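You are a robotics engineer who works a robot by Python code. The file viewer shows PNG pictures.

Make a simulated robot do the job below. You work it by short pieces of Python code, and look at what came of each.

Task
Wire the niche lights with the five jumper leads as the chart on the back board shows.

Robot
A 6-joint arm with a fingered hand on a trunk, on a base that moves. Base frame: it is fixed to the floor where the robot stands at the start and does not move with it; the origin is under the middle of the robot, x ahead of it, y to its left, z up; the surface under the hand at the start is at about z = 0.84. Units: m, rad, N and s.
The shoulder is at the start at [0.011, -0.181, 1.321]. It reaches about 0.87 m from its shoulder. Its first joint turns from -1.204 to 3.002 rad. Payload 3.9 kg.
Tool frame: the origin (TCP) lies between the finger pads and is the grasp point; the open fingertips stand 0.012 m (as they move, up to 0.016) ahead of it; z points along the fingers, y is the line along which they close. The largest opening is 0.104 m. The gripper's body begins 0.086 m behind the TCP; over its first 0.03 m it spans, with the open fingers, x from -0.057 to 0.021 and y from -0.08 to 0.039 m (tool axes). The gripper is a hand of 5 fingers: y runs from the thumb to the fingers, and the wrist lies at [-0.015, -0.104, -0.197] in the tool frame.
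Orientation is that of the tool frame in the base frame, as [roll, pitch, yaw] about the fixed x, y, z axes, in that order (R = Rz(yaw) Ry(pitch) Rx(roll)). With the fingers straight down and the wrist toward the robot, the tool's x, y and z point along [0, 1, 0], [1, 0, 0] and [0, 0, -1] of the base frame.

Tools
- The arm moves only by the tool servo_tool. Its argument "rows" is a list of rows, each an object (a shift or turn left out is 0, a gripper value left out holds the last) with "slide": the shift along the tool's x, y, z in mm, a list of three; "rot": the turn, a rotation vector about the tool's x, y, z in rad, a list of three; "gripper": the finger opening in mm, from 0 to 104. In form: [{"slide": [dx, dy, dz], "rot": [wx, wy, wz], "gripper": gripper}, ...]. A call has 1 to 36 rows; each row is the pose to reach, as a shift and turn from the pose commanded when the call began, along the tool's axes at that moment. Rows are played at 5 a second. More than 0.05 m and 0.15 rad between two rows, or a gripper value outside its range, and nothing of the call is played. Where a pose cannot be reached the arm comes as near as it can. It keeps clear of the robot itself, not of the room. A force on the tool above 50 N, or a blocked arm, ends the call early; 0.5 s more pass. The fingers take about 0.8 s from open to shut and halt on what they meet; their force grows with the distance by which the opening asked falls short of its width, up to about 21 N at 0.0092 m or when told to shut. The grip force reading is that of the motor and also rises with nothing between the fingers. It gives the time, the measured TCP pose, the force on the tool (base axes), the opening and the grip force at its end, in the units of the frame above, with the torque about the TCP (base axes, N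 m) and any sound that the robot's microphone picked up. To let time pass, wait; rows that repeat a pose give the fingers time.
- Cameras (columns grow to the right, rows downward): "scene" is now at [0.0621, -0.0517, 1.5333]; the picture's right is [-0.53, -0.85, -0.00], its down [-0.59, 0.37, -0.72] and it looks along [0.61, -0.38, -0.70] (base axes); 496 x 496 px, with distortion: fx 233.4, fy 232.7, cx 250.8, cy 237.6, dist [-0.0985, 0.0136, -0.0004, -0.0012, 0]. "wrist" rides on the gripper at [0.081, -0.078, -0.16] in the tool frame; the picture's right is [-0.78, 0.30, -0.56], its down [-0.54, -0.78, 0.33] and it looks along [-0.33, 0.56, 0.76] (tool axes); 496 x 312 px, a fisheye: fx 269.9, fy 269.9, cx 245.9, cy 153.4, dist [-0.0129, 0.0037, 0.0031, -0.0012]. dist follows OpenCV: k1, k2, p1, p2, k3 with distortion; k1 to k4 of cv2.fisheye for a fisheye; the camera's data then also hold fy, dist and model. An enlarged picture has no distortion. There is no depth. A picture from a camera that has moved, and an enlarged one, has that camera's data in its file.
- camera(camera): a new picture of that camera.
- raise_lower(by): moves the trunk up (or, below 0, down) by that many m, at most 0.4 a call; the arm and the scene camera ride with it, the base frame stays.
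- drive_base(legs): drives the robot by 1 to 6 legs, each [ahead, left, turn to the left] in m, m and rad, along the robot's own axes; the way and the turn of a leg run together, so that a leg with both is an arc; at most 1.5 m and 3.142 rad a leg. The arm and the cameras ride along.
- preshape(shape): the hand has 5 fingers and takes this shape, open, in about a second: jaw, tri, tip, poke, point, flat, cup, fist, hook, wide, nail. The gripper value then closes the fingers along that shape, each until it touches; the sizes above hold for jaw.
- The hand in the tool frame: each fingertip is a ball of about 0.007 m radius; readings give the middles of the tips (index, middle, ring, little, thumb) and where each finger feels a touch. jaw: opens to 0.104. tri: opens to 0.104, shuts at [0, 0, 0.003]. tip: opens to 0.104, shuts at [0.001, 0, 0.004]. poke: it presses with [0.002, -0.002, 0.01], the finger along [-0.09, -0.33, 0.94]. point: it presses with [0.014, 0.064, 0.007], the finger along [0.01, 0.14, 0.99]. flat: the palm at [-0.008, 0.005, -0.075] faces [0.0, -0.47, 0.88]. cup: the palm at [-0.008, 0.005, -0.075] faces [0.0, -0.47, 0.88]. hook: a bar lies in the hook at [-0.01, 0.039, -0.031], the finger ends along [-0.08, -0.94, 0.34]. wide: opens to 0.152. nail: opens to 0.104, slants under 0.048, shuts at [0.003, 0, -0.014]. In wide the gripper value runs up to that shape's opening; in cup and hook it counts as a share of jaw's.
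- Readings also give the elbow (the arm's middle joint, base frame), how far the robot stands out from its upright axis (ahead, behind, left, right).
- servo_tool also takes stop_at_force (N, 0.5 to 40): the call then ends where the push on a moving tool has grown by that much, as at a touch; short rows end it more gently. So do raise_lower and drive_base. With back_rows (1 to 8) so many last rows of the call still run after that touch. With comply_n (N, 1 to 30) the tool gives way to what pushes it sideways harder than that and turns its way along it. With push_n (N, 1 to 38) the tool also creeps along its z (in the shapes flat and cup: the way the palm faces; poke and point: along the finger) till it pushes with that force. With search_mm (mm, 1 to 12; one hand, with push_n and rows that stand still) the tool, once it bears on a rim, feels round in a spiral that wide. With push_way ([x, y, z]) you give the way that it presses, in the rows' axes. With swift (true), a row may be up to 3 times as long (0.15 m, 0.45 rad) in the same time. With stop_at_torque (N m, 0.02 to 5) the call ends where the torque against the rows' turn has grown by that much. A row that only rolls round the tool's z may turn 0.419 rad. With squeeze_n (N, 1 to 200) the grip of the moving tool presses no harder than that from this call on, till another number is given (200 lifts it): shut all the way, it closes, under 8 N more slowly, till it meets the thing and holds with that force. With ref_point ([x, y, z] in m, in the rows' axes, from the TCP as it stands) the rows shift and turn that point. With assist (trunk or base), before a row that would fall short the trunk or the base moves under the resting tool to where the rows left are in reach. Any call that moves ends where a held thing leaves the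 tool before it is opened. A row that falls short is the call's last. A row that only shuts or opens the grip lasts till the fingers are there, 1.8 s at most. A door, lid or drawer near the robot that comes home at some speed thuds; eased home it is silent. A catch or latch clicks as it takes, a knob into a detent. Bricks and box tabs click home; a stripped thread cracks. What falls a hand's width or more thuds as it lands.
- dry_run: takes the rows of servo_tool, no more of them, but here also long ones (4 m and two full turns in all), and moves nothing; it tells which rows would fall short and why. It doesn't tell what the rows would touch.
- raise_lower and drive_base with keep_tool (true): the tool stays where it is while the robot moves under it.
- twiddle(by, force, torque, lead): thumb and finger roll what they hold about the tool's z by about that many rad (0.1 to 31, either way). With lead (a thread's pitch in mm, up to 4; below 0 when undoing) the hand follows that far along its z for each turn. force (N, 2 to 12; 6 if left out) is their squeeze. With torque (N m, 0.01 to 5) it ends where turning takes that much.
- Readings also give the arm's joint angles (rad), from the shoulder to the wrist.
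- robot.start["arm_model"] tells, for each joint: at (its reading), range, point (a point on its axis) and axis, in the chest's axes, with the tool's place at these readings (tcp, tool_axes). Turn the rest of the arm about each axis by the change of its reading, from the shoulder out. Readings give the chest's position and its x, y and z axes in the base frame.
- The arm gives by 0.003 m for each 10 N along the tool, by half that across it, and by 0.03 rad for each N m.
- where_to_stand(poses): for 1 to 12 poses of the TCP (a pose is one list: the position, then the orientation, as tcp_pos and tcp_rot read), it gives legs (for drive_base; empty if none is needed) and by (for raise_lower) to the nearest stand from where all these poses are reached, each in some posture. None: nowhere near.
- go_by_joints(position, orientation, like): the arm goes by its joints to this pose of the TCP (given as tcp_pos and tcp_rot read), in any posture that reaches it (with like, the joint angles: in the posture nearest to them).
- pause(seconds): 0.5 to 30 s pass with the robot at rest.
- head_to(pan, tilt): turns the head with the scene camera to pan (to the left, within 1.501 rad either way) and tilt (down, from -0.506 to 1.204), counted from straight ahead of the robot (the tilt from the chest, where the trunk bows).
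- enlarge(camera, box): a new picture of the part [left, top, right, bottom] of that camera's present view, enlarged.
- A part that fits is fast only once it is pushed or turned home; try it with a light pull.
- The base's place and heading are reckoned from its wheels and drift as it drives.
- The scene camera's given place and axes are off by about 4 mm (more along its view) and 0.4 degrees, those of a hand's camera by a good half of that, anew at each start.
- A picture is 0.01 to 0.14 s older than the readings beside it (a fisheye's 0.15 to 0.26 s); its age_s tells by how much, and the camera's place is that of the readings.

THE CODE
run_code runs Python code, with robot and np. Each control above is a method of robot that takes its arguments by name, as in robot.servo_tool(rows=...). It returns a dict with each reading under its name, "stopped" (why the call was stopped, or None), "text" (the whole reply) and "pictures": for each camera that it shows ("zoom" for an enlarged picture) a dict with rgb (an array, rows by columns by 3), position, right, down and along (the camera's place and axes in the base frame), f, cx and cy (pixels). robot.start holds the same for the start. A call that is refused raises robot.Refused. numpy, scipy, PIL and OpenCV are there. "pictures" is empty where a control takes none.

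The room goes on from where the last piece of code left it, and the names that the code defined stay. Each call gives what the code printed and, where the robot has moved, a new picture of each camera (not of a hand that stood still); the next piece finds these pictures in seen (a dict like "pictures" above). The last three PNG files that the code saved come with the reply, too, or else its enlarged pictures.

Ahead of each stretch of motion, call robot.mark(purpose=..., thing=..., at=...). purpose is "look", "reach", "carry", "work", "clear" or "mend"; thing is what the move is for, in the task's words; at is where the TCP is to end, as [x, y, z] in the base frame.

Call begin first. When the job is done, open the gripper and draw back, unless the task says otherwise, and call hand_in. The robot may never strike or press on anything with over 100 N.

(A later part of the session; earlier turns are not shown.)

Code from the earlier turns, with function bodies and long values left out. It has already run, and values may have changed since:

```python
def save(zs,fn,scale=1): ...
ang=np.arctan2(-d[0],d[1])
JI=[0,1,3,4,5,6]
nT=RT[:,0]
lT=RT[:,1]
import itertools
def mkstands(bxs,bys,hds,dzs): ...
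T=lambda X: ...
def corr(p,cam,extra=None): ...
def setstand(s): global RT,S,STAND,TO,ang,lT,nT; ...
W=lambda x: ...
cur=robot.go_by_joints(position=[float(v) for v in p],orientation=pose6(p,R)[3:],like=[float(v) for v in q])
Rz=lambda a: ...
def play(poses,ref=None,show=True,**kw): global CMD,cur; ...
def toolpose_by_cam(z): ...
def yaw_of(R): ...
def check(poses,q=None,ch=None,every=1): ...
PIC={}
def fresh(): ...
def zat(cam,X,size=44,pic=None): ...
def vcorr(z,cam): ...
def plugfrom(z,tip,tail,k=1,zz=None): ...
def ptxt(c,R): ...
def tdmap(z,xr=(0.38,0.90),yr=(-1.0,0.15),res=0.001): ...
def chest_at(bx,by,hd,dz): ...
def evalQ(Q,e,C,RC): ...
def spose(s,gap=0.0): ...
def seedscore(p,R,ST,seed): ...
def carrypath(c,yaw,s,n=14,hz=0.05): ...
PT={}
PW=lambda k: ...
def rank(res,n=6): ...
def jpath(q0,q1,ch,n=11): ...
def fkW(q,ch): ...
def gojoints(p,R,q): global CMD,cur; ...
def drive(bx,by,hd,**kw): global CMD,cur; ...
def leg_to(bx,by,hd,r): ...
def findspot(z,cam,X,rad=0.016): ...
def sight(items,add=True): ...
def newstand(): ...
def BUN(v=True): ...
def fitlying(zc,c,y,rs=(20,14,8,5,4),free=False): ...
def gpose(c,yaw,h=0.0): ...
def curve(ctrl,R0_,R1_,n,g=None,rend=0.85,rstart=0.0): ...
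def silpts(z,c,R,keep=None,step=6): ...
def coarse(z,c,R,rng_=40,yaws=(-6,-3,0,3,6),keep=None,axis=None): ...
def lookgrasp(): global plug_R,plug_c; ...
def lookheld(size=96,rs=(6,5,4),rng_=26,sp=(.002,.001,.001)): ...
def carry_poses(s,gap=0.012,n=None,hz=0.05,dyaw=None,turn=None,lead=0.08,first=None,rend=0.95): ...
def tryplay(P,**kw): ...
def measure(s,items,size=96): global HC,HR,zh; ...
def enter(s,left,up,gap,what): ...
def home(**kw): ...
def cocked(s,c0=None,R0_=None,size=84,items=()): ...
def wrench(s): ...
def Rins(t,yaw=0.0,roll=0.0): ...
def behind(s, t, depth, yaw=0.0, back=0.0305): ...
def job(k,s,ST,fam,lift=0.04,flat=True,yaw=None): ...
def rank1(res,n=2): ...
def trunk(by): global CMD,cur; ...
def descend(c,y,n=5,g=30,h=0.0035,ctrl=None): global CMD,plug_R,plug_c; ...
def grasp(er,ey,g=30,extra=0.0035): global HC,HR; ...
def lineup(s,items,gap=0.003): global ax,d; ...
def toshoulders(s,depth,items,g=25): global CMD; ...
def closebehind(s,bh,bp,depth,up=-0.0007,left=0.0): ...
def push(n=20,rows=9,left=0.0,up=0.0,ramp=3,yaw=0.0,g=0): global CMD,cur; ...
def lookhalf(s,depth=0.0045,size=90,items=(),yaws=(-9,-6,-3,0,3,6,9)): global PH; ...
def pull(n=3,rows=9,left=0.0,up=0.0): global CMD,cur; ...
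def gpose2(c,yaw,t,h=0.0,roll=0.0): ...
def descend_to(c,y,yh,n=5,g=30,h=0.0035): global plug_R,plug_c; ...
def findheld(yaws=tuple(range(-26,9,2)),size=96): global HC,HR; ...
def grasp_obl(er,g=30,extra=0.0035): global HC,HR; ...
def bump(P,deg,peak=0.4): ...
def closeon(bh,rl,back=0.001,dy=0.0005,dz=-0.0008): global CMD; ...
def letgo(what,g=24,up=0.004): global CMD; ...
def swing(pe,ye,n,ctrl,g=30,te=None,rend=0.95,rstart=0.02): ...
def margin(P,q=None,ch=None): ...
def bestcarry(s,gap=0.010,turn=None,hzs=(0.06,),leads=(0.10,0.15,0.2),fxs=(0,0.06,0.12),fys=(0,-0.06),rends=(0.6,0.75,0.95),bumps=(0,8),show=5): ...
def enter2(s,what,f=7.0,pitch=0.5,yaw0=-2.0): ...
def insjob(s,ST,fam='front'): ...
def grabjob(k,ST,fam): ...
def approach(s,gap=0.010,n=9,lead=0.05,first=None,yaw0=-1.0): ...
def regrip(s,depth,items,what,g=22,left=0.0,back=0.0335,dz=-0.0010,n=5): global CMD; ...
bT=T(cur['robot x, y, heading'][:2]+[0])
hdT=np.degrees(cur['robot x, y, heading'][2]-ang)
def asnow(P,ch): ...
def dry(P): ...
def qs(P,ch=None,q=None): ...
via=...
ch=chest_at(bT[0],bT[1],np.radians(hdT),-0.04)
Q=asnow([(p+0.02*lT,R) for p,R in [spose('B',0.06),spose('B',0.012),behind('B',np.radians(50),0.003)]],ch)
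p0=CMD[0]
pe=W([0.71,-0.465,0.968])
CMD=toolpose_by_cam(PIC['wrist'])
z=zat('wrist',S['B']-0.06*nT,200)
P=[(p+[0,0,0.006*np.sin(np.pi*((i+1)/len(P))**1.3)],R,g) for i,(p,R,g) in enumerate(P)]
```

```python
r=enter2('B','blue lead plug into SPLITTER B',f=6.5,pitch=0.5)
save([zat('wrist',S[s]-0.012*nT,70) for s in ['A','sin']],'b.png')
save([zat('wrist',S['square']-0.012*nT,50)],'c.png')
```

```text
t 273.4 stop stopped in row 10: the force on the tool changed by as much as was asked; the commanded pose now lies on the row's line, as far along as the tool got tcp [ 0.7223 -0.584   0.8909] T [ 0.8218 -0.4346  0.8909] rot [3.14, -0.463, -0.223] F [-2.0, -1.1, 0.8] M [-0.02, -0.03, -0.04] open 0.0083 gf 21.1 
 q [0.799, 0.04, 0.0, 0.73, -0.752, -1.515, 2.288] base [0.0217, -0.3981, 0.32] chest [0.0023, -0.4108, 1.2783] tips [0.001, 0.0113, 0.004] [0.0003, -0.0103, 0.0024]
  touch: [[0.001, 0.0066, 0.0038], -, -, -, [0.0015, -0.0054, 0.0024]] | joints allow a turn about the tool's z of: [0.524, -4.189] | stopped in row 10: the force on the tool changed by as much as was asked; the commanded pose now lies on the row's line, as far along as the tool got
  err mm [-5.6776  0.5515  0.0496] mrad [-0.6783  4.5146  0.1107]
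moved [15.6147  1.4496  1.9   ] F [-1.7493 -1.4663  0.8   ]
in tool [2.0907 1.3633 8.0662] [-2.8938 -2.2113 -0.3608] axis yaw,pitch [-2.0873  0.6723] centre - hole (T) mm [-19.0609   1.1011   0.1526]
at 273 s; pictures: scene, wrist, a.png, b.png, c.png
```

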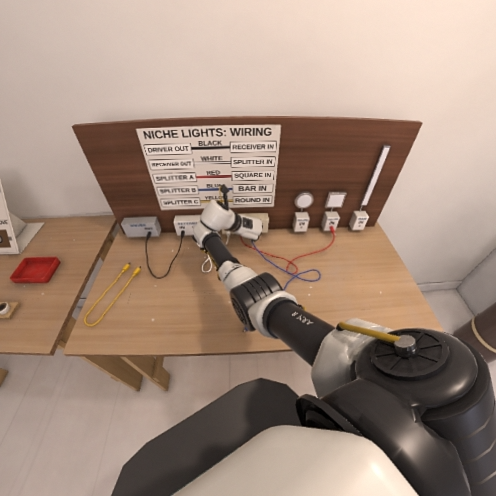

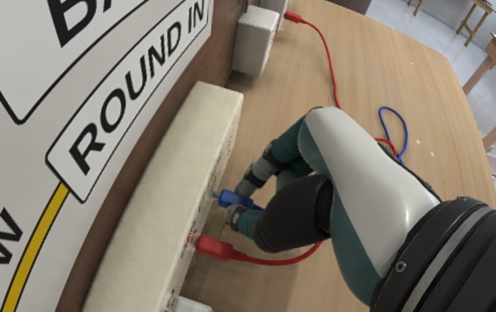

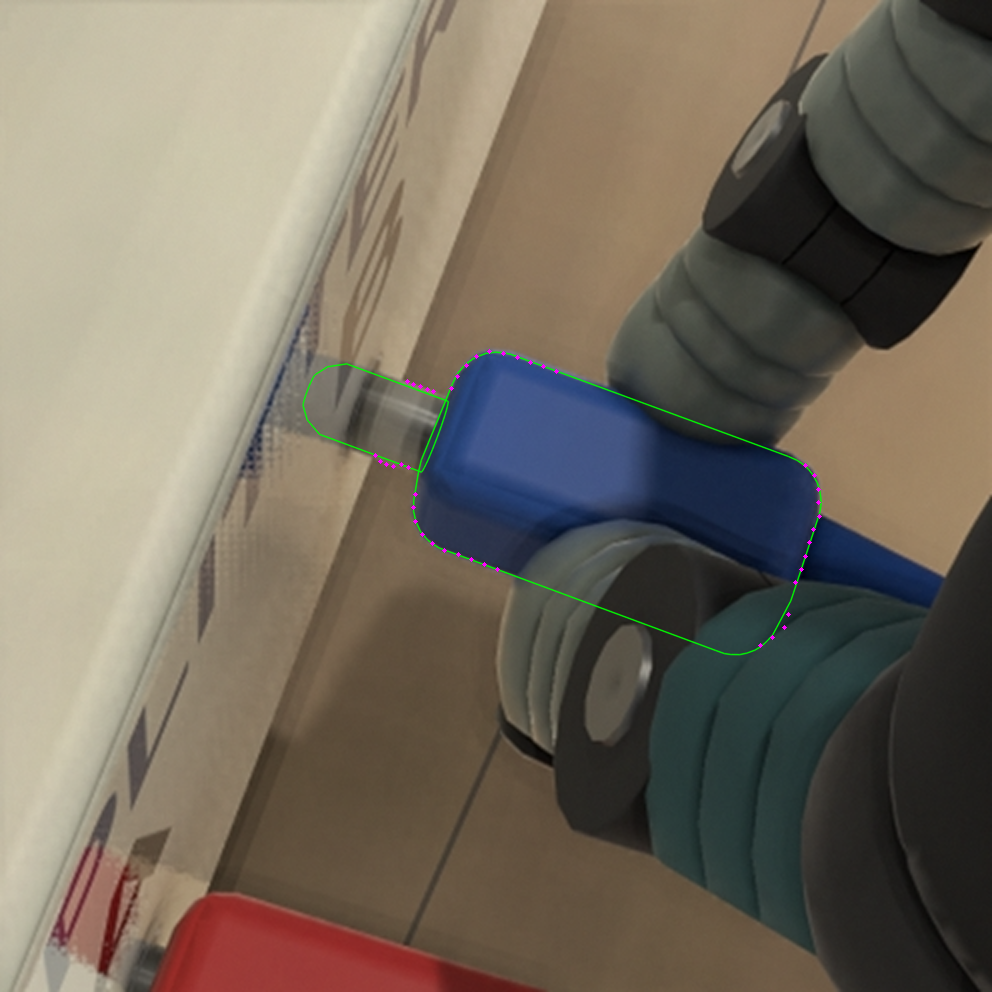

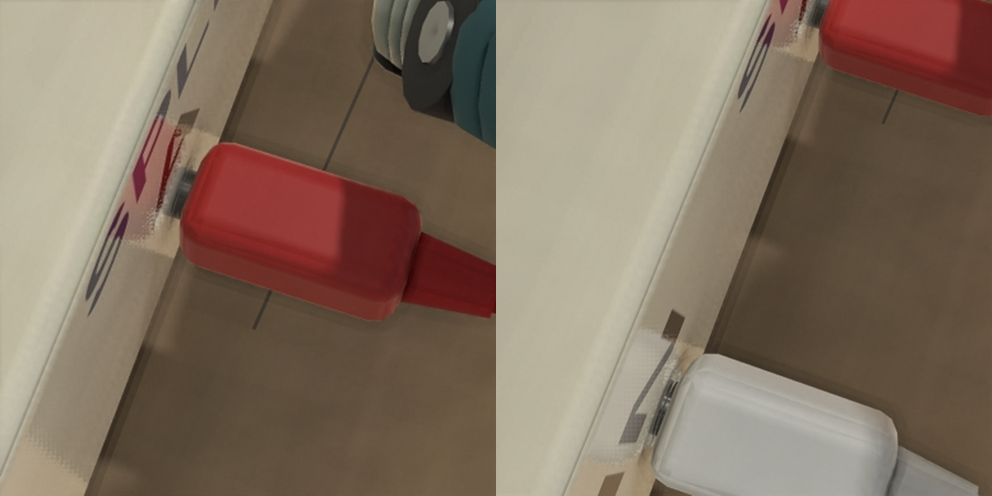

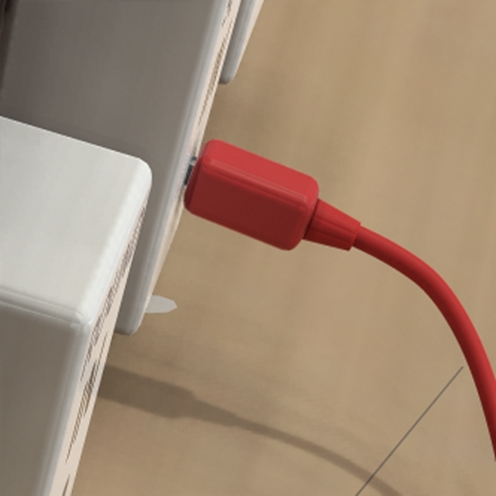

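```python
bh,rl=regrip('B',0.003,['C','round'],'back of the blue plug at SPLITTER B',g=20)
```

```text
margins [0.45, 0.44, 0.43, 0.42, 0.42, 0.41] end q [ 0.49  0.01  0.    1.04 -1.02 -1.29  2.58] step 0.006 0.112
t 275.9 stop None tcp [ 0.7009 -0.5847  0.8867] T [ 0.8009 -0.4394  0.8867] rot [3.134, -0.878, -0.188] F [-0.3, -0.5, -0.2] M [0.0, 0.05, 0.0] open 0.02 gf 0.1 
 q [0.49, 0.003, 0.0, 1.035, -1.035, -1.295, 2.583] base [0.0216, -0.3981, 0.32] chest [0.0027, -0.4116, 1.2775] tips [0.0012, 0.0163, 0.0038] [-0.0005, -0.0184, 0.0033]
  joints allow a turn about the tool's z of: [0.698, -2.094]
  err mm [ 0.5508 -0.7065  0.5813] mrad [-4.8468 -5.3518  0.9483]
plug centre - hole [-18.3913   0.7229  -0.4764] yaw,pitch [-1.7925  0.4999] 
 relief - hole [-37.3813   1.3172  -0.6422] balls - hole [-38.5705  -0.5481  -1.3894] by reading [-40.697   -1.1477  -1.8322]
at 276 s; pictures: scene, wrist, a.png
```

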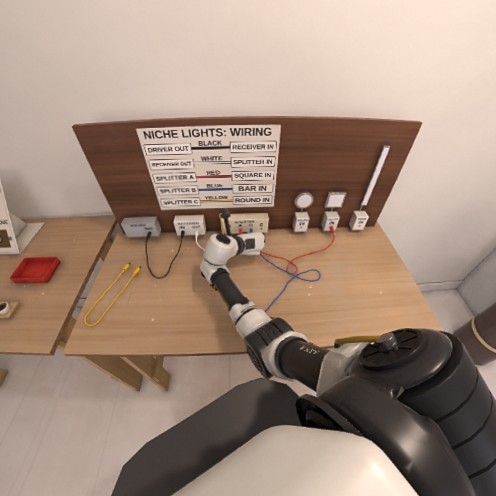

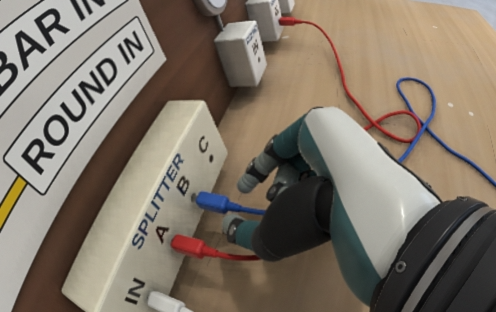

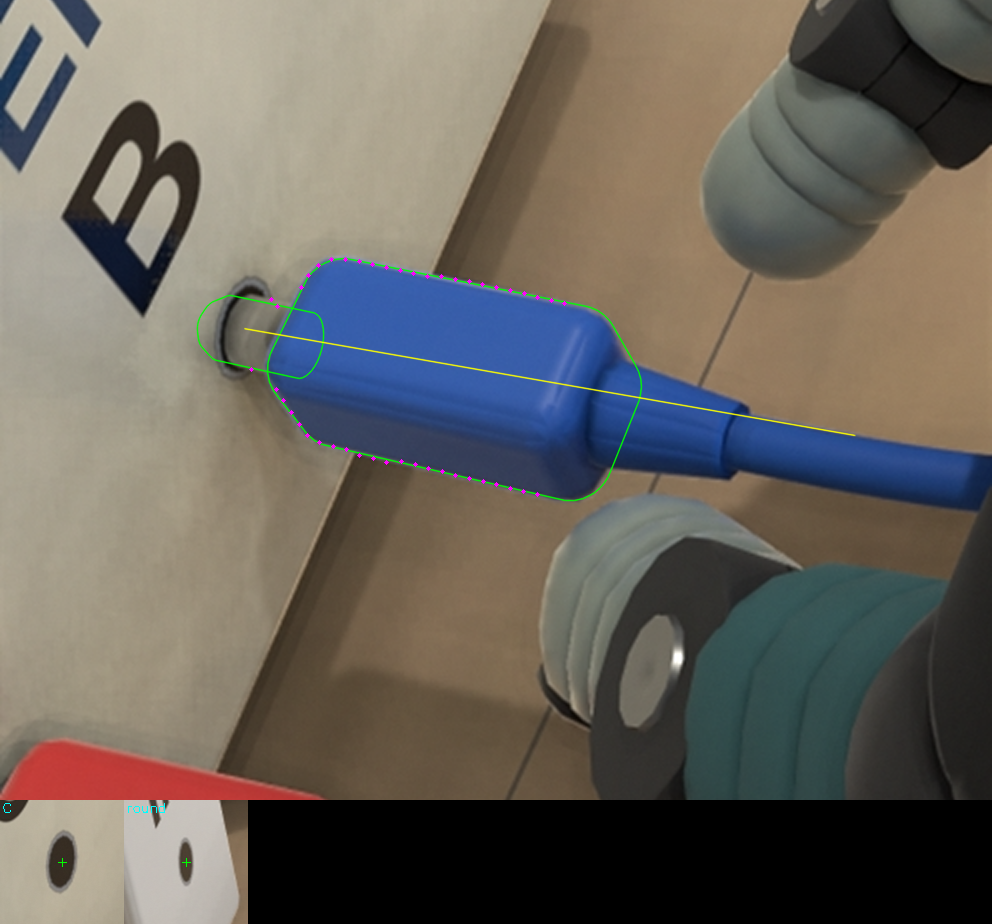

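```python
sn=False
closeon(bh,rl,dy=-0.0003,dz=-0.0006)
sep=cur['fingertips'][0][1]-cur['fingertips'][4][1]; print('sep',sep)
if 0.0115<sep<0.0185:
    robot.mark(purpose='work',thing='blue lead plug into SPLITTER B',at=[float(v) for v in CMD[0]+0.009*nT])
    sn=push(26,10,left=0.0005,up=0.0025,ramp=6); print(sn); wrench('B')
bh,rl=lookhalf('B',0.009 if sn else 0.003)
```

```text
shift [0.1892 1.5653 0.1472]
t 277.7 stop None tcp [ 0.7033 -0.5829  0.8875] T [ 0.8029 -0.4376  0.8875] rot [3.136, -0.877, -0.19] F [-0.9, 0.3, 0.0] M [0.0, 0.0, -0.02] open 0.0093 gf 4.4 
 q [0.496, 0.0, 0.0, 1.028, -1.035, -1.295, 2.585] base [0.0216, -0.3981, 0.32] chest [0.0027, -0.4116, 1.2775] tips [0.0008, 0.007, 0.0032] [0.0006, -0.0088, 0.0017]
  mean force: [-0.91, 0.25, 0.16] | touch: [[0.0001, 0.0021, 0.0045], -, -, -, [-0.001, -0.0029, 0.0035]] | joints allow a turn about the tool's z of: [0.698, -2.094]
  err mm [ 1.4164 -0.4826  1.6725] mrad [ 1.5614 -1.8904 -1.8326]
sep 0.0158
t 279.9 stop None tcp [ 0.7126 -0.5857  0.8912] T [ 0.8125 -0.4385  0.8912] rot [3.133, -0.87, -0.195] F [-23.2, 3.3, 4.7] M [-0.01, 0.02, -0.12] open 0.0095 gf 4.5 
 q [0.548, 0.012, 0.0, 0.949, -1.025, -1.288, 2.597] base [0.0215, -0.398, 0.32] chest [-0.0043, -0.4102, 1.2781] tips [0.0018, 0.0054, 0.002] [0.0003, -0.0075, 0.0009]
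  mean force: [-21.9, 3.11, 3.81] | touch: [[0.0039, 0.0047, 0.006], -, -, -, [-0.0009, -0.0042, 0.0043]] | joints allow a turn about the tool's z of: [0.698, -2.094] | heard: snap
moved [ 9.6661 -0.9464  3.7   ] F [-23.3999  -1.2544   4.7   ]
True
F [-23.4  -1.3   4.7] M about hole [-0.013  0.091 -0.099]
plug centre - hole [-12.9753  -0.6769  -0.0095] yaw,pitch [ 1.094  -0.3861] 
 relief - hole [-31.9714  -1.0396   0.1185] balls - hole [-29.0305   0.7269   2.8   ] by reading [-30.1865   0.1305   4.5326]
at 280 s; pictures: scene, wrist, a.png
```

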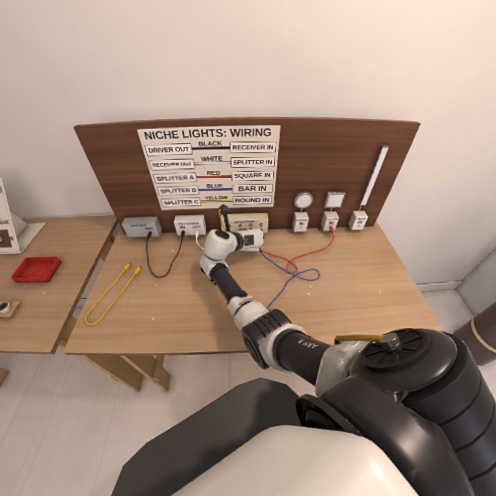

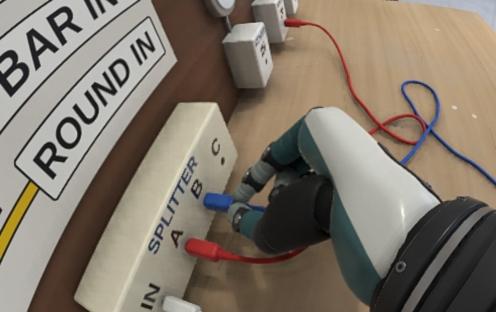

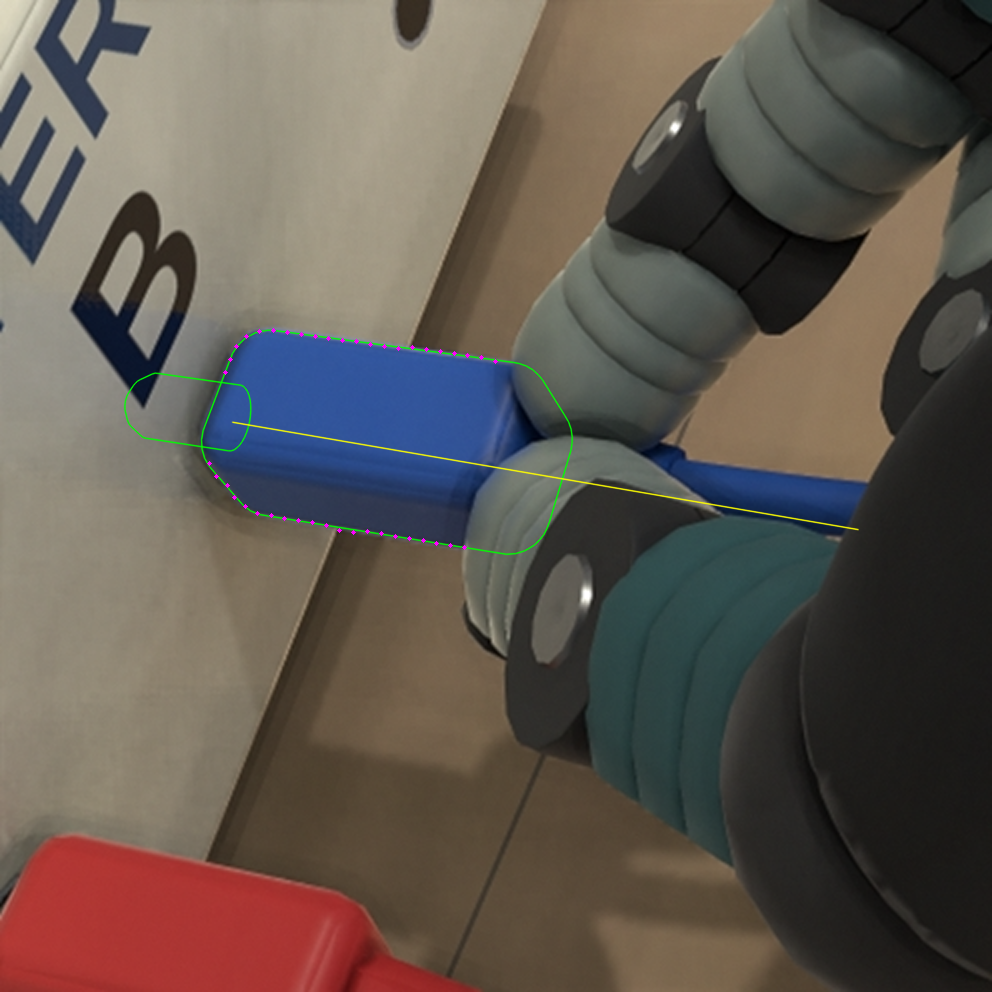

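```python
zl=zat('wrist',S['B']-0.006*nT,44)
fresh(); CMD=toolpose_by_cam(PIC['wrist'])
push(2.0,5,left=0.0,up=-0.002,ramp=3)
bh,rl=lookhalf('B',0.009,items=['C'])
ze=zat('wrist',S['B']-0.006*nT,44); save([zl,ze],'b.png')
```

```text
t 281.1 stop None tcp [ 0.7106 -0.585   0.889 ] T [ 0.8104 -0.4382  0.889 ] rot [3.135, -0.877, -0.189] F [-4.8, 0.8, 2.7] M [-0.02, -0.01, -0.02] open 0.009 gf 5.0 
 q [0.524, 0.009, 0.0, 0.988, -1.031, -1.286, 2.594] base [0.0218, -0.3981, 0.32] chest [0.0011, -0.4114, 1.2796] tips [0.0016, 0.0056, 0.0036] [0.0002, -0.0086, 0.0018]
  mean force: [-5.84, 0.6, 3.59] | touch: [[0.0027, 0.0035, 0.0061], -, -, -, [-0.0001, -0.004, 0.0051]] | joints allow a turn about the tool's z of: [0.698, -2.094]
moved [-2.0977  0.2995 -2.2   ] F [-4.8641 -0.1445  2.7   ]
plug centre - hole [-13.021   -0.043   -0.6571] yaw,pitch [-0.4287  0.3446] 
 relief - hole [-32.0201   0.0991  -0.7714] balls - hole [-30.0732   1.0375   0.6598] by reading [-31.4039   0.8515   1.4925]
at 281 s; pictures: scene, wrist, a.png, b.png
```

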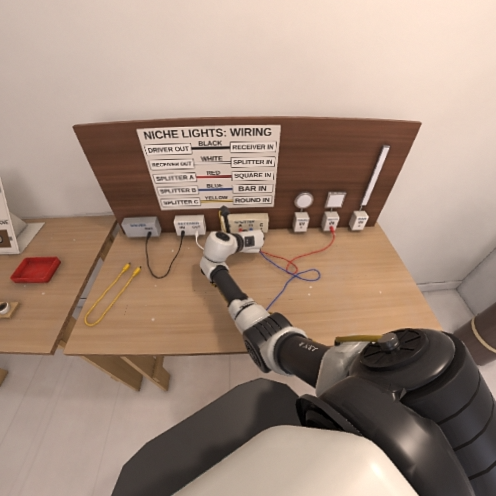

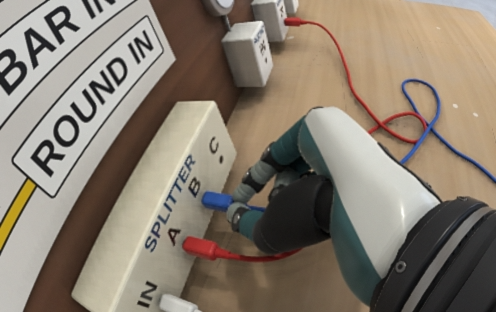

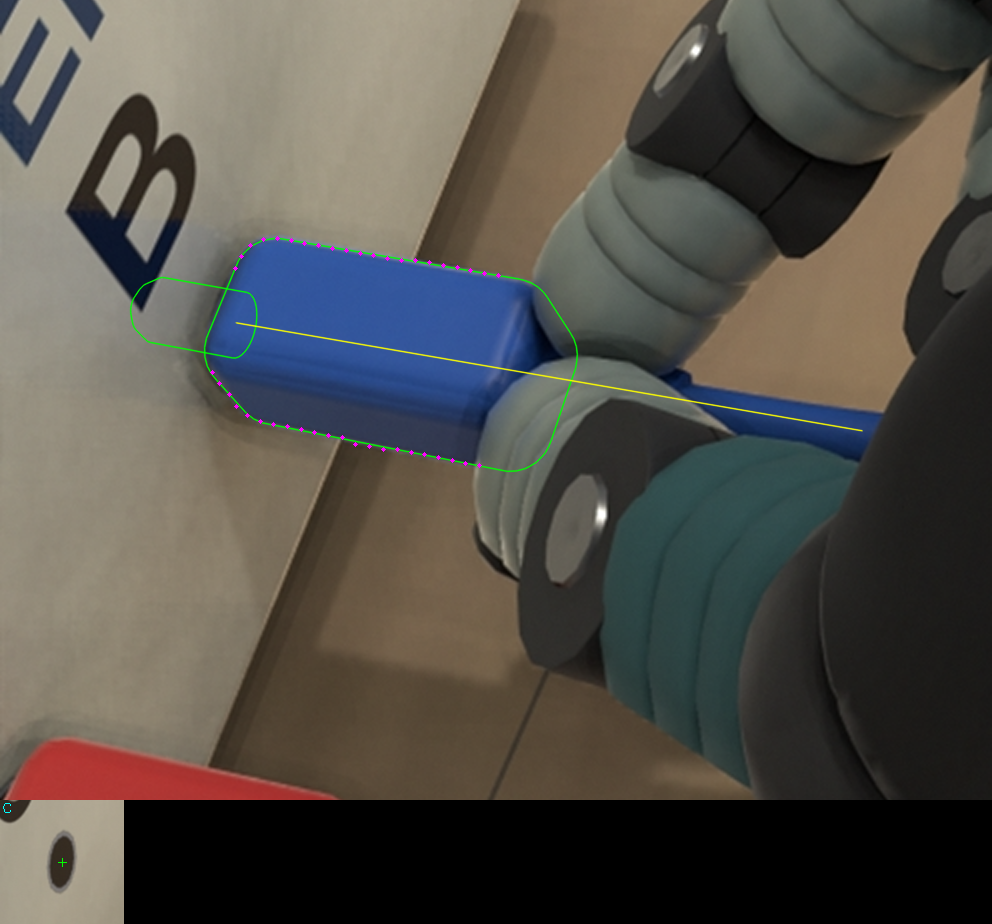

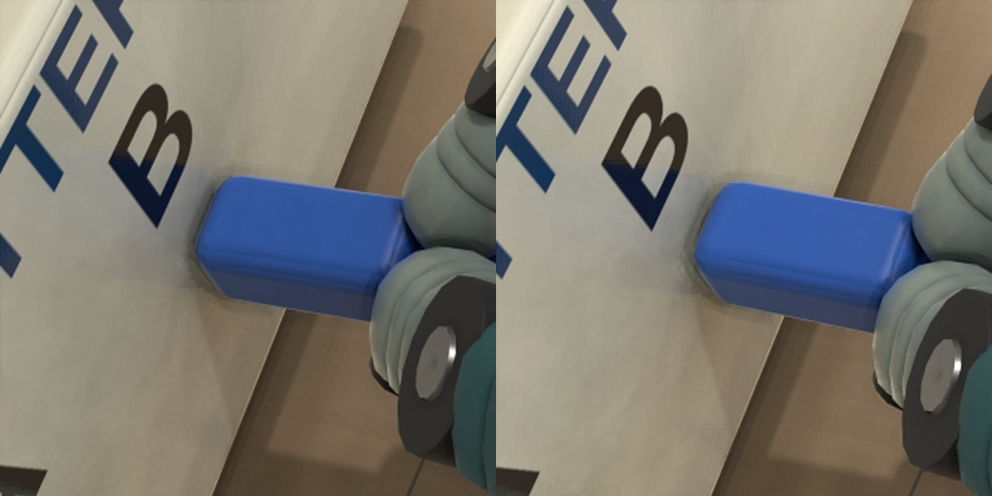

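```python
fresh(); p0,R0c=toolpose_by_cam(PIC['wrist']); CMD=(p0,R0c)
robot.mark(purpose='clear',thing='blue lead plug in SPLITTER B',at=[float(v) for v in p0-0.005*nT+[0,0,0.003]])
play([(p0-0.0015*nT,R0c,10),(p0-0.003*nT,R0c,18),(p0-0.005*nT+[0,0,0.002],R0c,20)])
bh,rl=lookhalf('B',0.009,items=['C'])
zf=zat('wrist',S['B']-0.006*nT,44); za=zat('wrist',S['A']-0.006*nT,44); save([ze,zf,za],'b.png')
```

```text
t 282.1 stop None tcp [ 0.7058 -0.582   0.8884] T [ 0.8052 -0.4363  0.8884] rot [3.138, -0.877, -0.191] F [-0.2, -0.2, 0.5] M [0.0, -0.03, 0.0] open 0.0191 gf 0.1 
 q [0.51, 0.003, 0.0, 1.012, -1.033, -1.293, 2.585] base [0.0216, -0.3981, 0.32] chest [0.001, -0.4118, 1.2783] tips [0.0001, 0.0188, 0.0046] [-0.0005, -0.0182, 0.0032]
  joints allow a turn about the tool's z of: [0.698, -2.094]
  err mm [ 0.5501  1.3718 -1.0173] mrad [ 1.9293 -0.3572 -0.3048]
plug centre - hole [-12.9118   0.2524  -0.7337] yaw,pitch [-1.0666 -0.7038] 
 relief - hole [-31.907    0.606   -0.5003] balls - hole [-34.03     2.3837   1.3294] by reading [-36.245    1.0566  -0.4472]
at 282 s; pictures: scene, wrist, a.png, b.png
```

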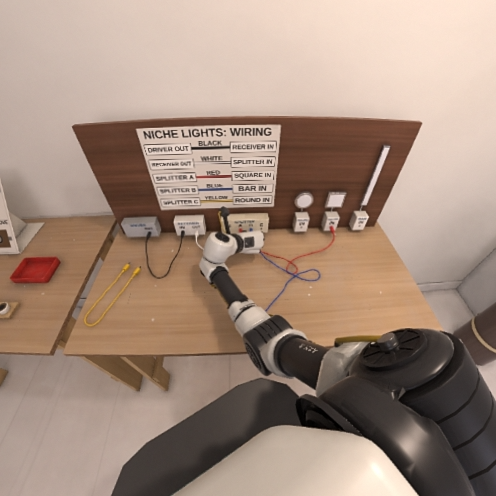

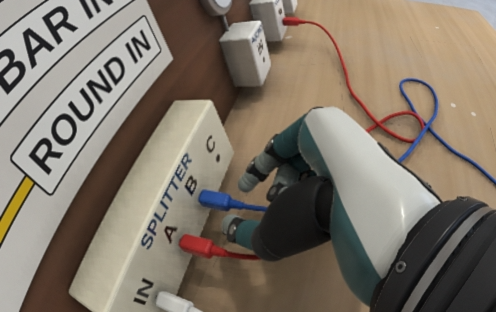

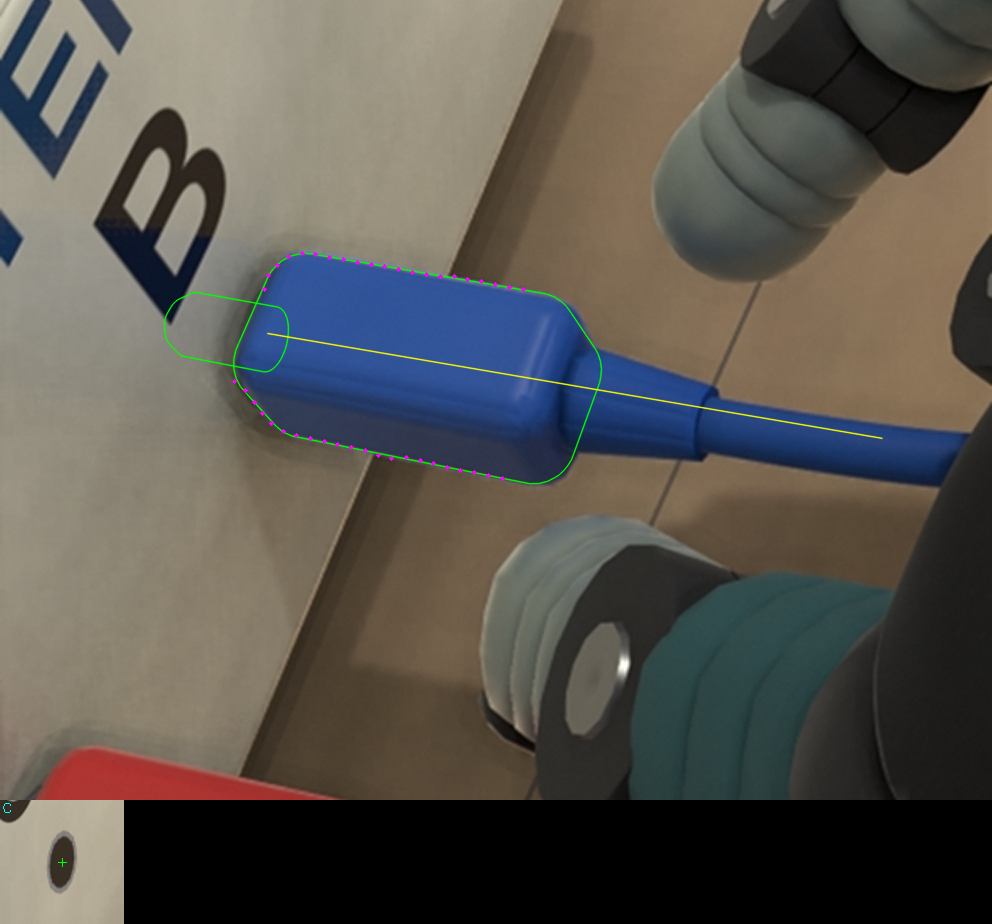

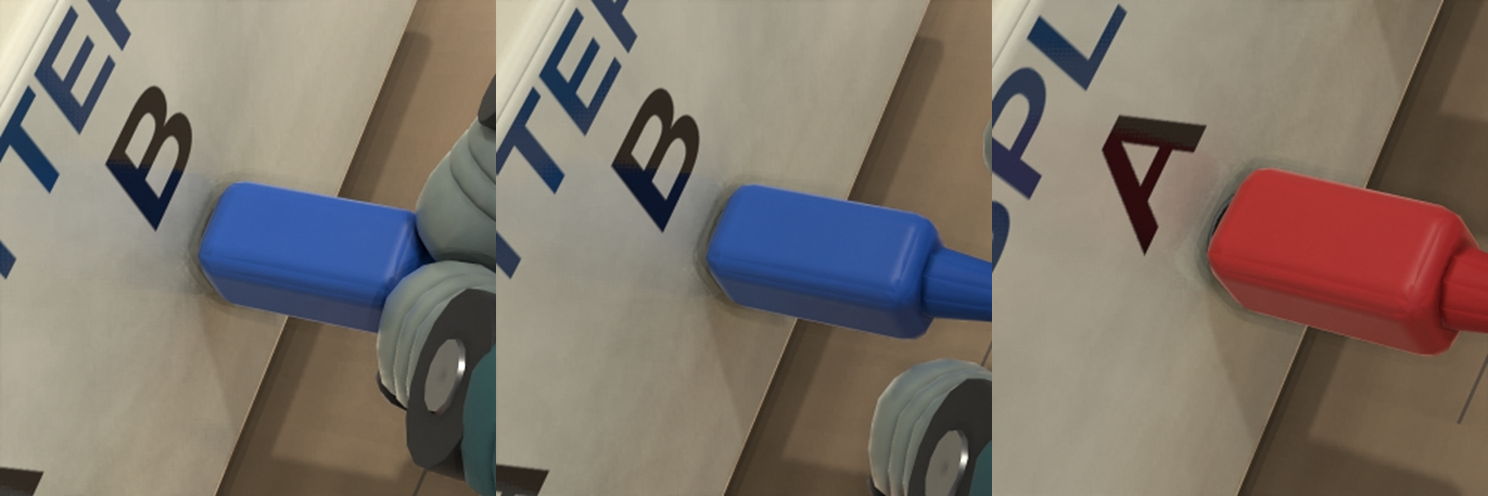

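```python
zt_=zat('scene',W([0.58,-0.48,0.84]),170)
save(tdmap(corr(zt_,'scene'),yr=(-0.85,-0.15)),'a.png',1.3)
save([zat('scene',S[s]-0.012*nT,30) for s in ['drv','square']],'b.png')
```

```text
at 282 s; pictures: a.png, b.png
```

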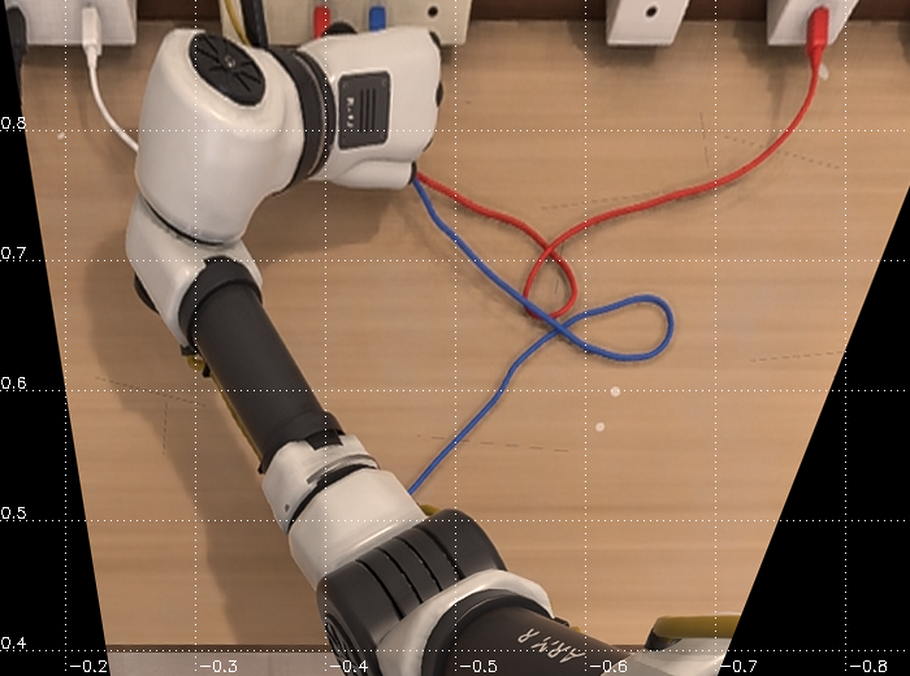

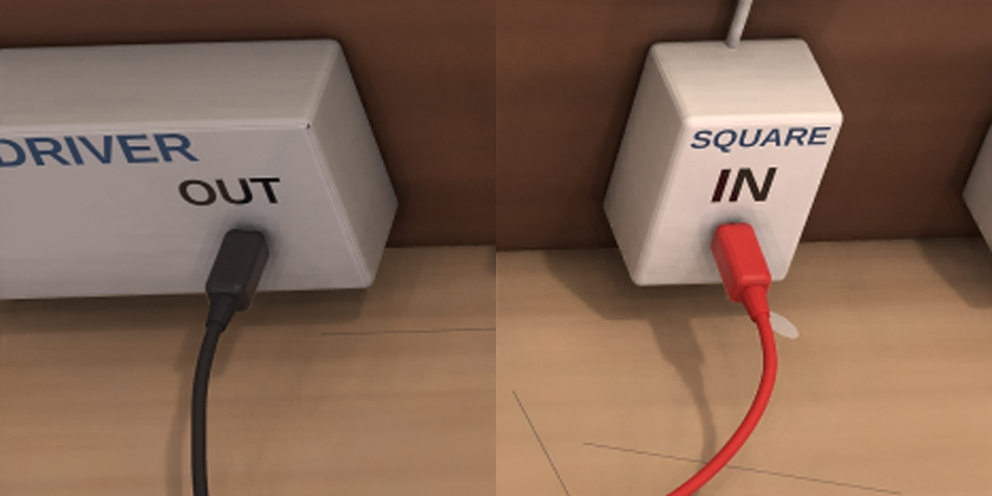

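```python
ST=mkstands([bT[0]],[bT[1]],[hdT],[0.03,0.0,-0.02,-0.04])
for pos,yw in [((0.49,-0.44),140),((0.48,-0.43),130),((0.50,-0.45),140),((0.48,-0.425),115)]:
    PT['b1']=(np.array([*pos,0.845]),np.radians(yw))
    for f in ['left','mid']:
        r=grabjob('b1',ST,f); print(pos,yw,f,r[0].round(2),r[1][0][JI].round(2),r[1][3][JI].round(2))
print(dry([(CMD[0]+[0,0,0.03],CMD[1],0),(behind('A',np.radians(50),0.009)[0]+[0,0,0.03],CMD[1],0),(*behind('A',np.radians(50),0.009),0),(*behind('sin',np.radians(50),0.009),0)]))
```

```text
(0.49, -0.44) 140 left [0.42 0.34 0.29 0.19] [-0.34  0.64  1.94  1.19 -0.96 -0.18] [-0.42  0.9   2.15  1.23 -0.84  0.07]
(0.49, -0.44) 140 mid [0.42 0.34 0.29 0.19] [-0.34  0.64  1.94  1.19 -0.96 -0.18] [-0.42  0.9   2.15  1.23 -0.84  0.07]
(0.48, -0.43) 130 left [0.34 0.26 0.21 0.16] [-0.43  0.56  2.03  0.97 -0.87  0.04] [-0.5   0.8   2.24  0.95 -0.8   0.33]
(0.48, -0.43) 130 mid [0.34 0.26 0.21 0.16] [-0.43  0.56  2.03  0.97 -0.87  0.04] [-0.5   0.8   2.24  0.95 -0.8   0.33]
(0.5, -0.45) 140 left [0.45 0.38 0.32 0.11] [-0.33  0.68  1.91  1.24 -0.95 -0.2 ] [-0.42  0.96  2.12  1.3  -0.8   0.04]
(0.5, -0.45) 140 mid [0.45 0.38 0.32 0.11] [-0.33  0.68  1.91  1.24 -0.95 -0.2 ] [-0.42  0.96  2.12  1.3  -0.8   0.04]
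(0.48, -0.425) 115 left [0.28 0.2  0.15 0.1 ] [-0.5   0.42  2.08  0.64 -0.79  0.33] [-0.55  0.61  2.3   0.59 -0.84  0.6 ]
(0.48, -0.425) 115 mid [0.28 0.2  0.15 0.1 ] [-0.5   0.42  2.08  0.64 -0.79  0.33] [-0.55  0.61  2.3   0.59 -0.84  0.6 ]
every row is in reach
at 282 s; pictures: scene, wrist
```

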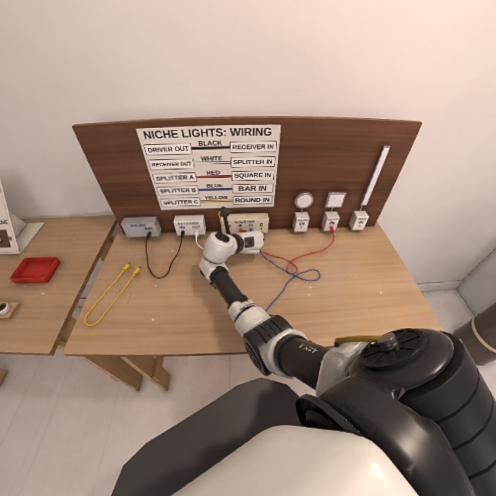

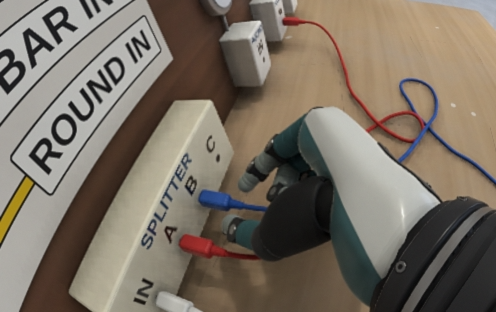

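```python
c=W([0.495,-0.44,0.845]); y=ang+np.radians(128)
fresh(); CMD=toolpose_by_cam(PIC['wrist']); p0=CMD[0]; pe,Re=gpose(c,y,0.05); res=[]
for cx,cy,ex,ey_,rs,re in itertools.product([-0.02,-0.06],[0.0,-0.03],[0.08,0.16],[0.0,0.06,0.12],[0.06],[0.8,0.97]):
    P=swing(pe,y,int(np.ceil(22/(re-rs))),[p0+cx*nT+cy*lT+[0,0,0.10],pe+[0,0,0.01]+ex*nT+ey_*lT],rend=re,rstart=rs,g=24)
    w,dq=margin(P); res.append((w,dq,(cx,cy,ex,ey_,rs,re),P))
res.sort(key=lambda r:-(r[0]-0.3*r[1]-0.003*len(r[3])))
for r in res[:6]: print(round(r[0],2),round(r[1],2),r[2],len(r[3]),dry(r[3]))
P=res[0][3]; check(P); print(qs(P)[::3])
for p,R,g in P[::2]: print(T(p).round(3),np.degrees(yaw_of(R)-ang).round(0))
```

```text
0.14 0.14 (-0.06, -0.03, 0.16, 0.0, 0.06, 0.97) 25 every row is in reach
0.14 0.14 (-0.02, -0.03, 0.16, 0.0, 0.06, 0.97) 25 every row is in reach
0.14 0.14 (-0.06, -0.03, 0.08, 0.0, 0.06, 0.97) 25 every row is in reach
0.14 0.14 (-0.06, -0.03, 0.16, 0.06, 0.06, 0.97) 25 every row is in reach
0.14 0.14 (-0.02, -0.03, 0.08, 0.0, 0.06, 0.97) 25 every row is in reach
0.14 0.14 (-0.06, -0.03, 0.08, 0.06, 0.06, 0.97) 25 every row is in reach
margins [0.41, 0.41, 0.41, 0.42, 0.44, 0.46, 0.49, 0.52, 0.57, 0.63, 0.56, 0.5, 0.45, 0.4, 0.36, 0.33, 0.31, 0.29, 0.27, 0.26, 0.25, 0.24, 0.21, 0.18, 0.14] end q [-0.67  1.22  0.    2.32  0.83 -0.49  0.76] step 0.019 0.139
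[[ 0.49  0.01  1.05 -1.01 -1.3   2.56]
 [ 0.41  0.02  1.26 -0.94 -1.3   2.38]
 [ 0.26  0.09  1.6  -0.69 -1.26  1.99]
 [ 0.12  0.22  1.88 -0.32 -1.26  1.62]
 [-0.04  0.43  2.07  0.07 -1.23  1.34]
 [-0.21  0.65  2.18  0.38 -1.1   1.11]
 [-0.41  0.91  2.24  0.66 -0.82  0.94]
 [-0.55  1.11  2.28  0.87 -0.62  0.74]
 [-0.67  1.22  2.32  0.83 -0.49  0.76]]
[ 0.802 -0.438  0.892] 0.0
[ 0.793 -0.442  0.905] 1.0
[ 0.779 -0.446  0.918] 10.0
[ 0.762 -0.449  0.93 ] 22.0
[ 0.74  -0.451  0.937] 36.0
[ 0.713 -0.452  0.938] 51.0
[ 0.682 -0.451  0.934] 66.0
[ 0.647 -0.449  0.927] 81.0
[ 0.611 -0.447  0.919] 95.0
[ 0.576 -0.445  0.912] 108.0
[ 0.544 -0.444  0.906] 119.0
[ 0.518 -0.443  0.903] 127.0
[ 0.5   -0.443  0.902] 128.0
at 282 s; pictures: scene, wrist
```

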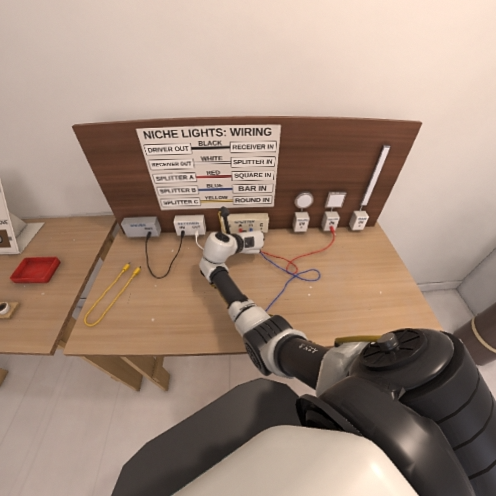

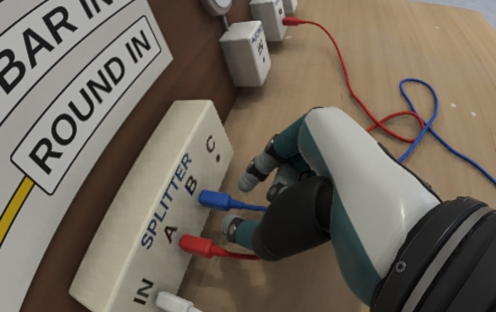

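```python
robot.mark(purpose='reach',thing='second plug of the blue lead',at=[float(v) for v in gpose(c,y)[0]])
pm=W([0.61,-0.445,0.922])
P=swing(pm,ang+np.radians(92),18,[p0-0.05*nT-0.02*lT+[0,0,0.08],pm+0.06*nT+[0,0,0.012]],rend=1.0,rstart=0.07,g=24)
if tryplay(P):
    fresh(); zr=zat('scene',W([0.49,-0.44,0.842]),64); save(zr,'a.png',1.5)
```

```text
margins [0.41, 0.41, 0.41, 0.43, 0.44, 0.47, 0.5, 0.53, 0.58, 0.53, 0.47, 0.41, 0.37, 0.33, 0.31, 0.3, 0.29, 0.29] end q [-0.27  0.69  0.    2.23  0.41 -1.05  1.1 ] step 0.016 0.139
t 286.2 stop None tcp [ 0.5121 -0.555   0.9232] T [ 0.6101 -0.4472  0.9232] rot [3.133, -0.489, 1.408] F [0.1, -0.3, -0.2] M [-0.01, 0.0, 0.02] open 0.0258 gf 0.0 
 q [-0.262, 0.67, 0.0, 2.244, 0.389, -1.082, 1.096] base [0.0216, -0.3981, 0.32] chest [0.0017, -0.4132, 1.2784] tips [0.0, 0.0184, 0.0031] [-0.0004, -0.0193, 0.0027]
  joints allow a turn about the tool's z of: [1.047, -0.698]
  err mm [ 0.115  -2.1824  1.2   ] mrad [ 0.5591 -7.5719 -7.5327]
at 286 s; pictures: scene, wrist, a.png
```

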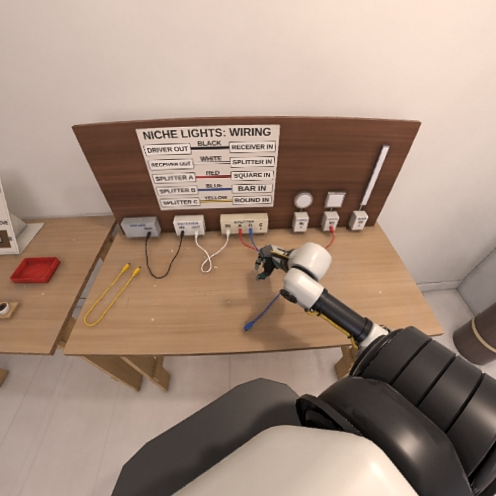

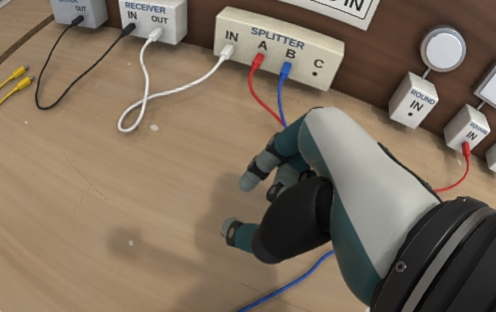

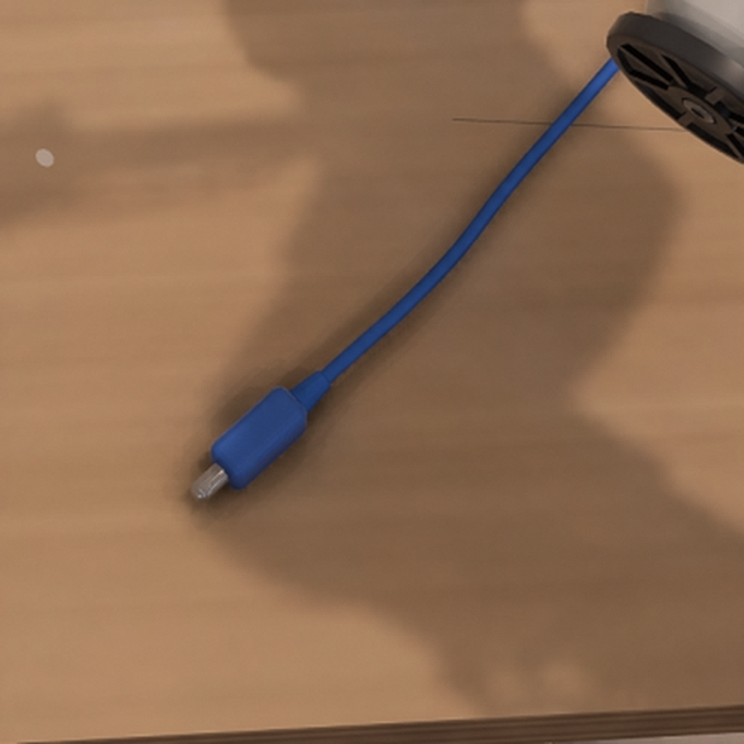

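```python
zc=corr(zr,'scene'); c,R,L_=plugfrom(zc,(195,497),(326,377),1.5); c,R,im=fitlying(zc,c,yaw_of(R),rs=(8,6,5,4)); PT['b1']=(T(c),yaw_of(R)-ang); y=yaw_of(R); save(im,'a.png',0.5)
r=grabjob('b1',ST,'left'); print(r[0].round(2),r[1][:,JI].round(2))
fresh(); CMD=toolpose_by_cam(PIC['wrist']); p0=CMD[0]; pe,Re=gpose(c,y,0.03)
P=swing(pe,y,10,[p0-0.04*nT+0.01*lT,pe+[0,0,0.015]+0.03*nT],rend=0.9,rstart=0.0,g=30)
check(P); print(dry(P+[(*gpose(c,y,-0.002),30)])); print(qs(P+[gpose(c,y,0)]))
```

```text
T [ 0.4742 -0.4118  0.8442] yawT 129.3
[0.32 0.24 0.18 0.13] [[-0.41  0.47  2.04  0.89 -0.92  0.05]
 [-0.43  0.54  2.14  0.88 -0.94  0.15]
 [-0.44  0.59  2.2   0.87 -0.93  0.23]
 [-0.45  0.66  2.26  0.87 -0.92  0.31]]
margins [0.27, 0.25, 0.23, 0.21, 0.2, 0.19, 0.18, 0.18, 0.18, 0.17] end q [-0.48  0.75  0.    2.34  0.86 -0.91  0.43] step 0.021 0.098
every row is in reach
[[-0.3   0.73  2.25  0.44 -1.03  1.1 ]
 [-0.33  0.76  2.26  0.48 -0.99  1.07]
 [-0.37  0.79  2.28  0.53 -0.95  1.01]
 [-0.4   0.81  2.3   0.58 -0.91  0.93]
 [-0.43  0.81  2.32  0.65 -0.89  0.82]
 [-0.44  0.8   2.33  0.72 -0.89  0.7 ]
 [-0.45  0.79  2.33  0.8  -0.89  0.58]
 [-0.45  0.79  2.33  0.86 -0.9   0.48]
 [-0.47  0.77  2.33  0.87 -0.91  0.44]
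 [-0.48  0.75  2.34  0.86 -0.91  0.43]
 [-0.45  0.64  2.26  0.86 -0.94  0.3 ]]
at 286 s; pictures: scene, wrist, a.png
```

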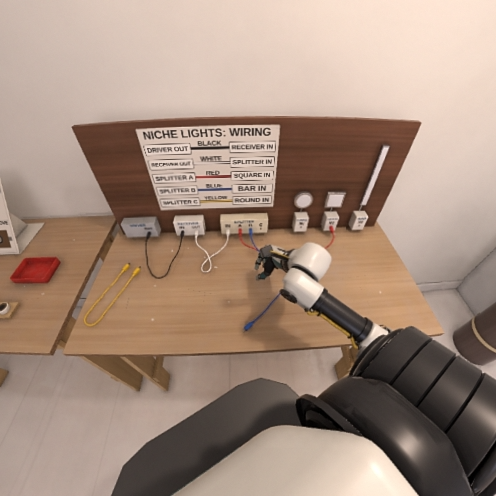

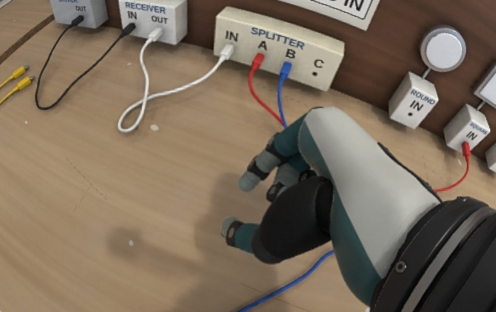

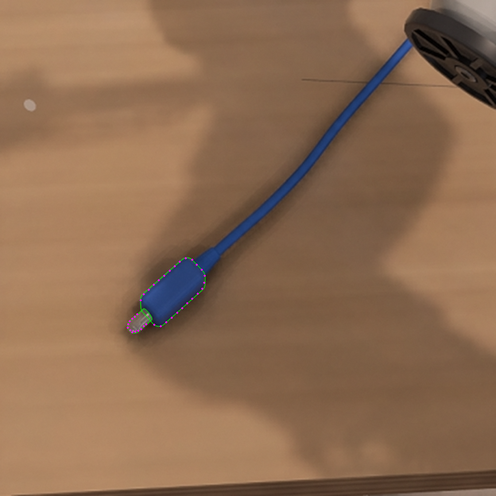

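```python
pe,Re=gpose(c,y,0.004); plug_c,plug_R=c,Rz(y)
P=swing(pe,y,12,[p0-0.06*nT+0.01*lT,pe+[0,0,0.06]],rend=0.75,rstart=0.0,g=30)
for p,R,g in P[::2]: print(T(p).round(3),np.degrees(yaw_of(R)-ang).round(0))
if tryplay(P): er,ey=lookgrasp()
```

```text
[ 0.602 -0.446  0.923] 94.0
[ 0.576 -0.441  0.922] 101.0
[ 0.54  -0.432  0.917] 111.0
[ 0.506 -0.423  0.904] 122.0
[ 0.486 -0.417  0.884] 129.0
[ 0.48  -0.415  0.863] 129.0
margins [0.26, 0.24, 0.22, 0.19, 0.17, 0.16, 0.16, 0.17, 0.18, 0.2, 0.22, 0.24] end q [-0.46  0.65  0.    2.28  0.86 -0.94  0.32] step 0.019 0.099
t 289.6 stop None tcp [ 0.392  -0.4981  0.8563] T [ 0.4813 -0.4145  0.8563] rot [3.137, -0.49, 2.067] F [-0.3, -0.3, 0.0] M [-0.01, -0.01, 0.0] open 0.0321 gf 0.1 
 q [-0.436, 0.63, 0.0, 2.274, 0.853, -0.967, 0.312] base [0.0216, -0.3981, 0.32] chest [0.0013, -0.4131, 1.2784] tips [-0.0004, 0.0218, 0.0034] [0.0001, -0.023, 0.0022]
  joints allow a turn about the tool's z of: [0.873, -1.92]
  err mm [2.03   0.3014 0.5   ] mrad [ 3.5842 -2.3012  2.7503]
plug T [ 0.475  -0.4105  0.8449] yawT 130.8 in tool [ 1.3163 -2.9796 13.2072] to go fwd,left,up [ 1.8207  0.9796 -2.3245] yaw err 1.1871427035288222 roll,pitch [-3.1545 -0.861 ]
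at 290 s; pictures: scene, wrist, a.png
```

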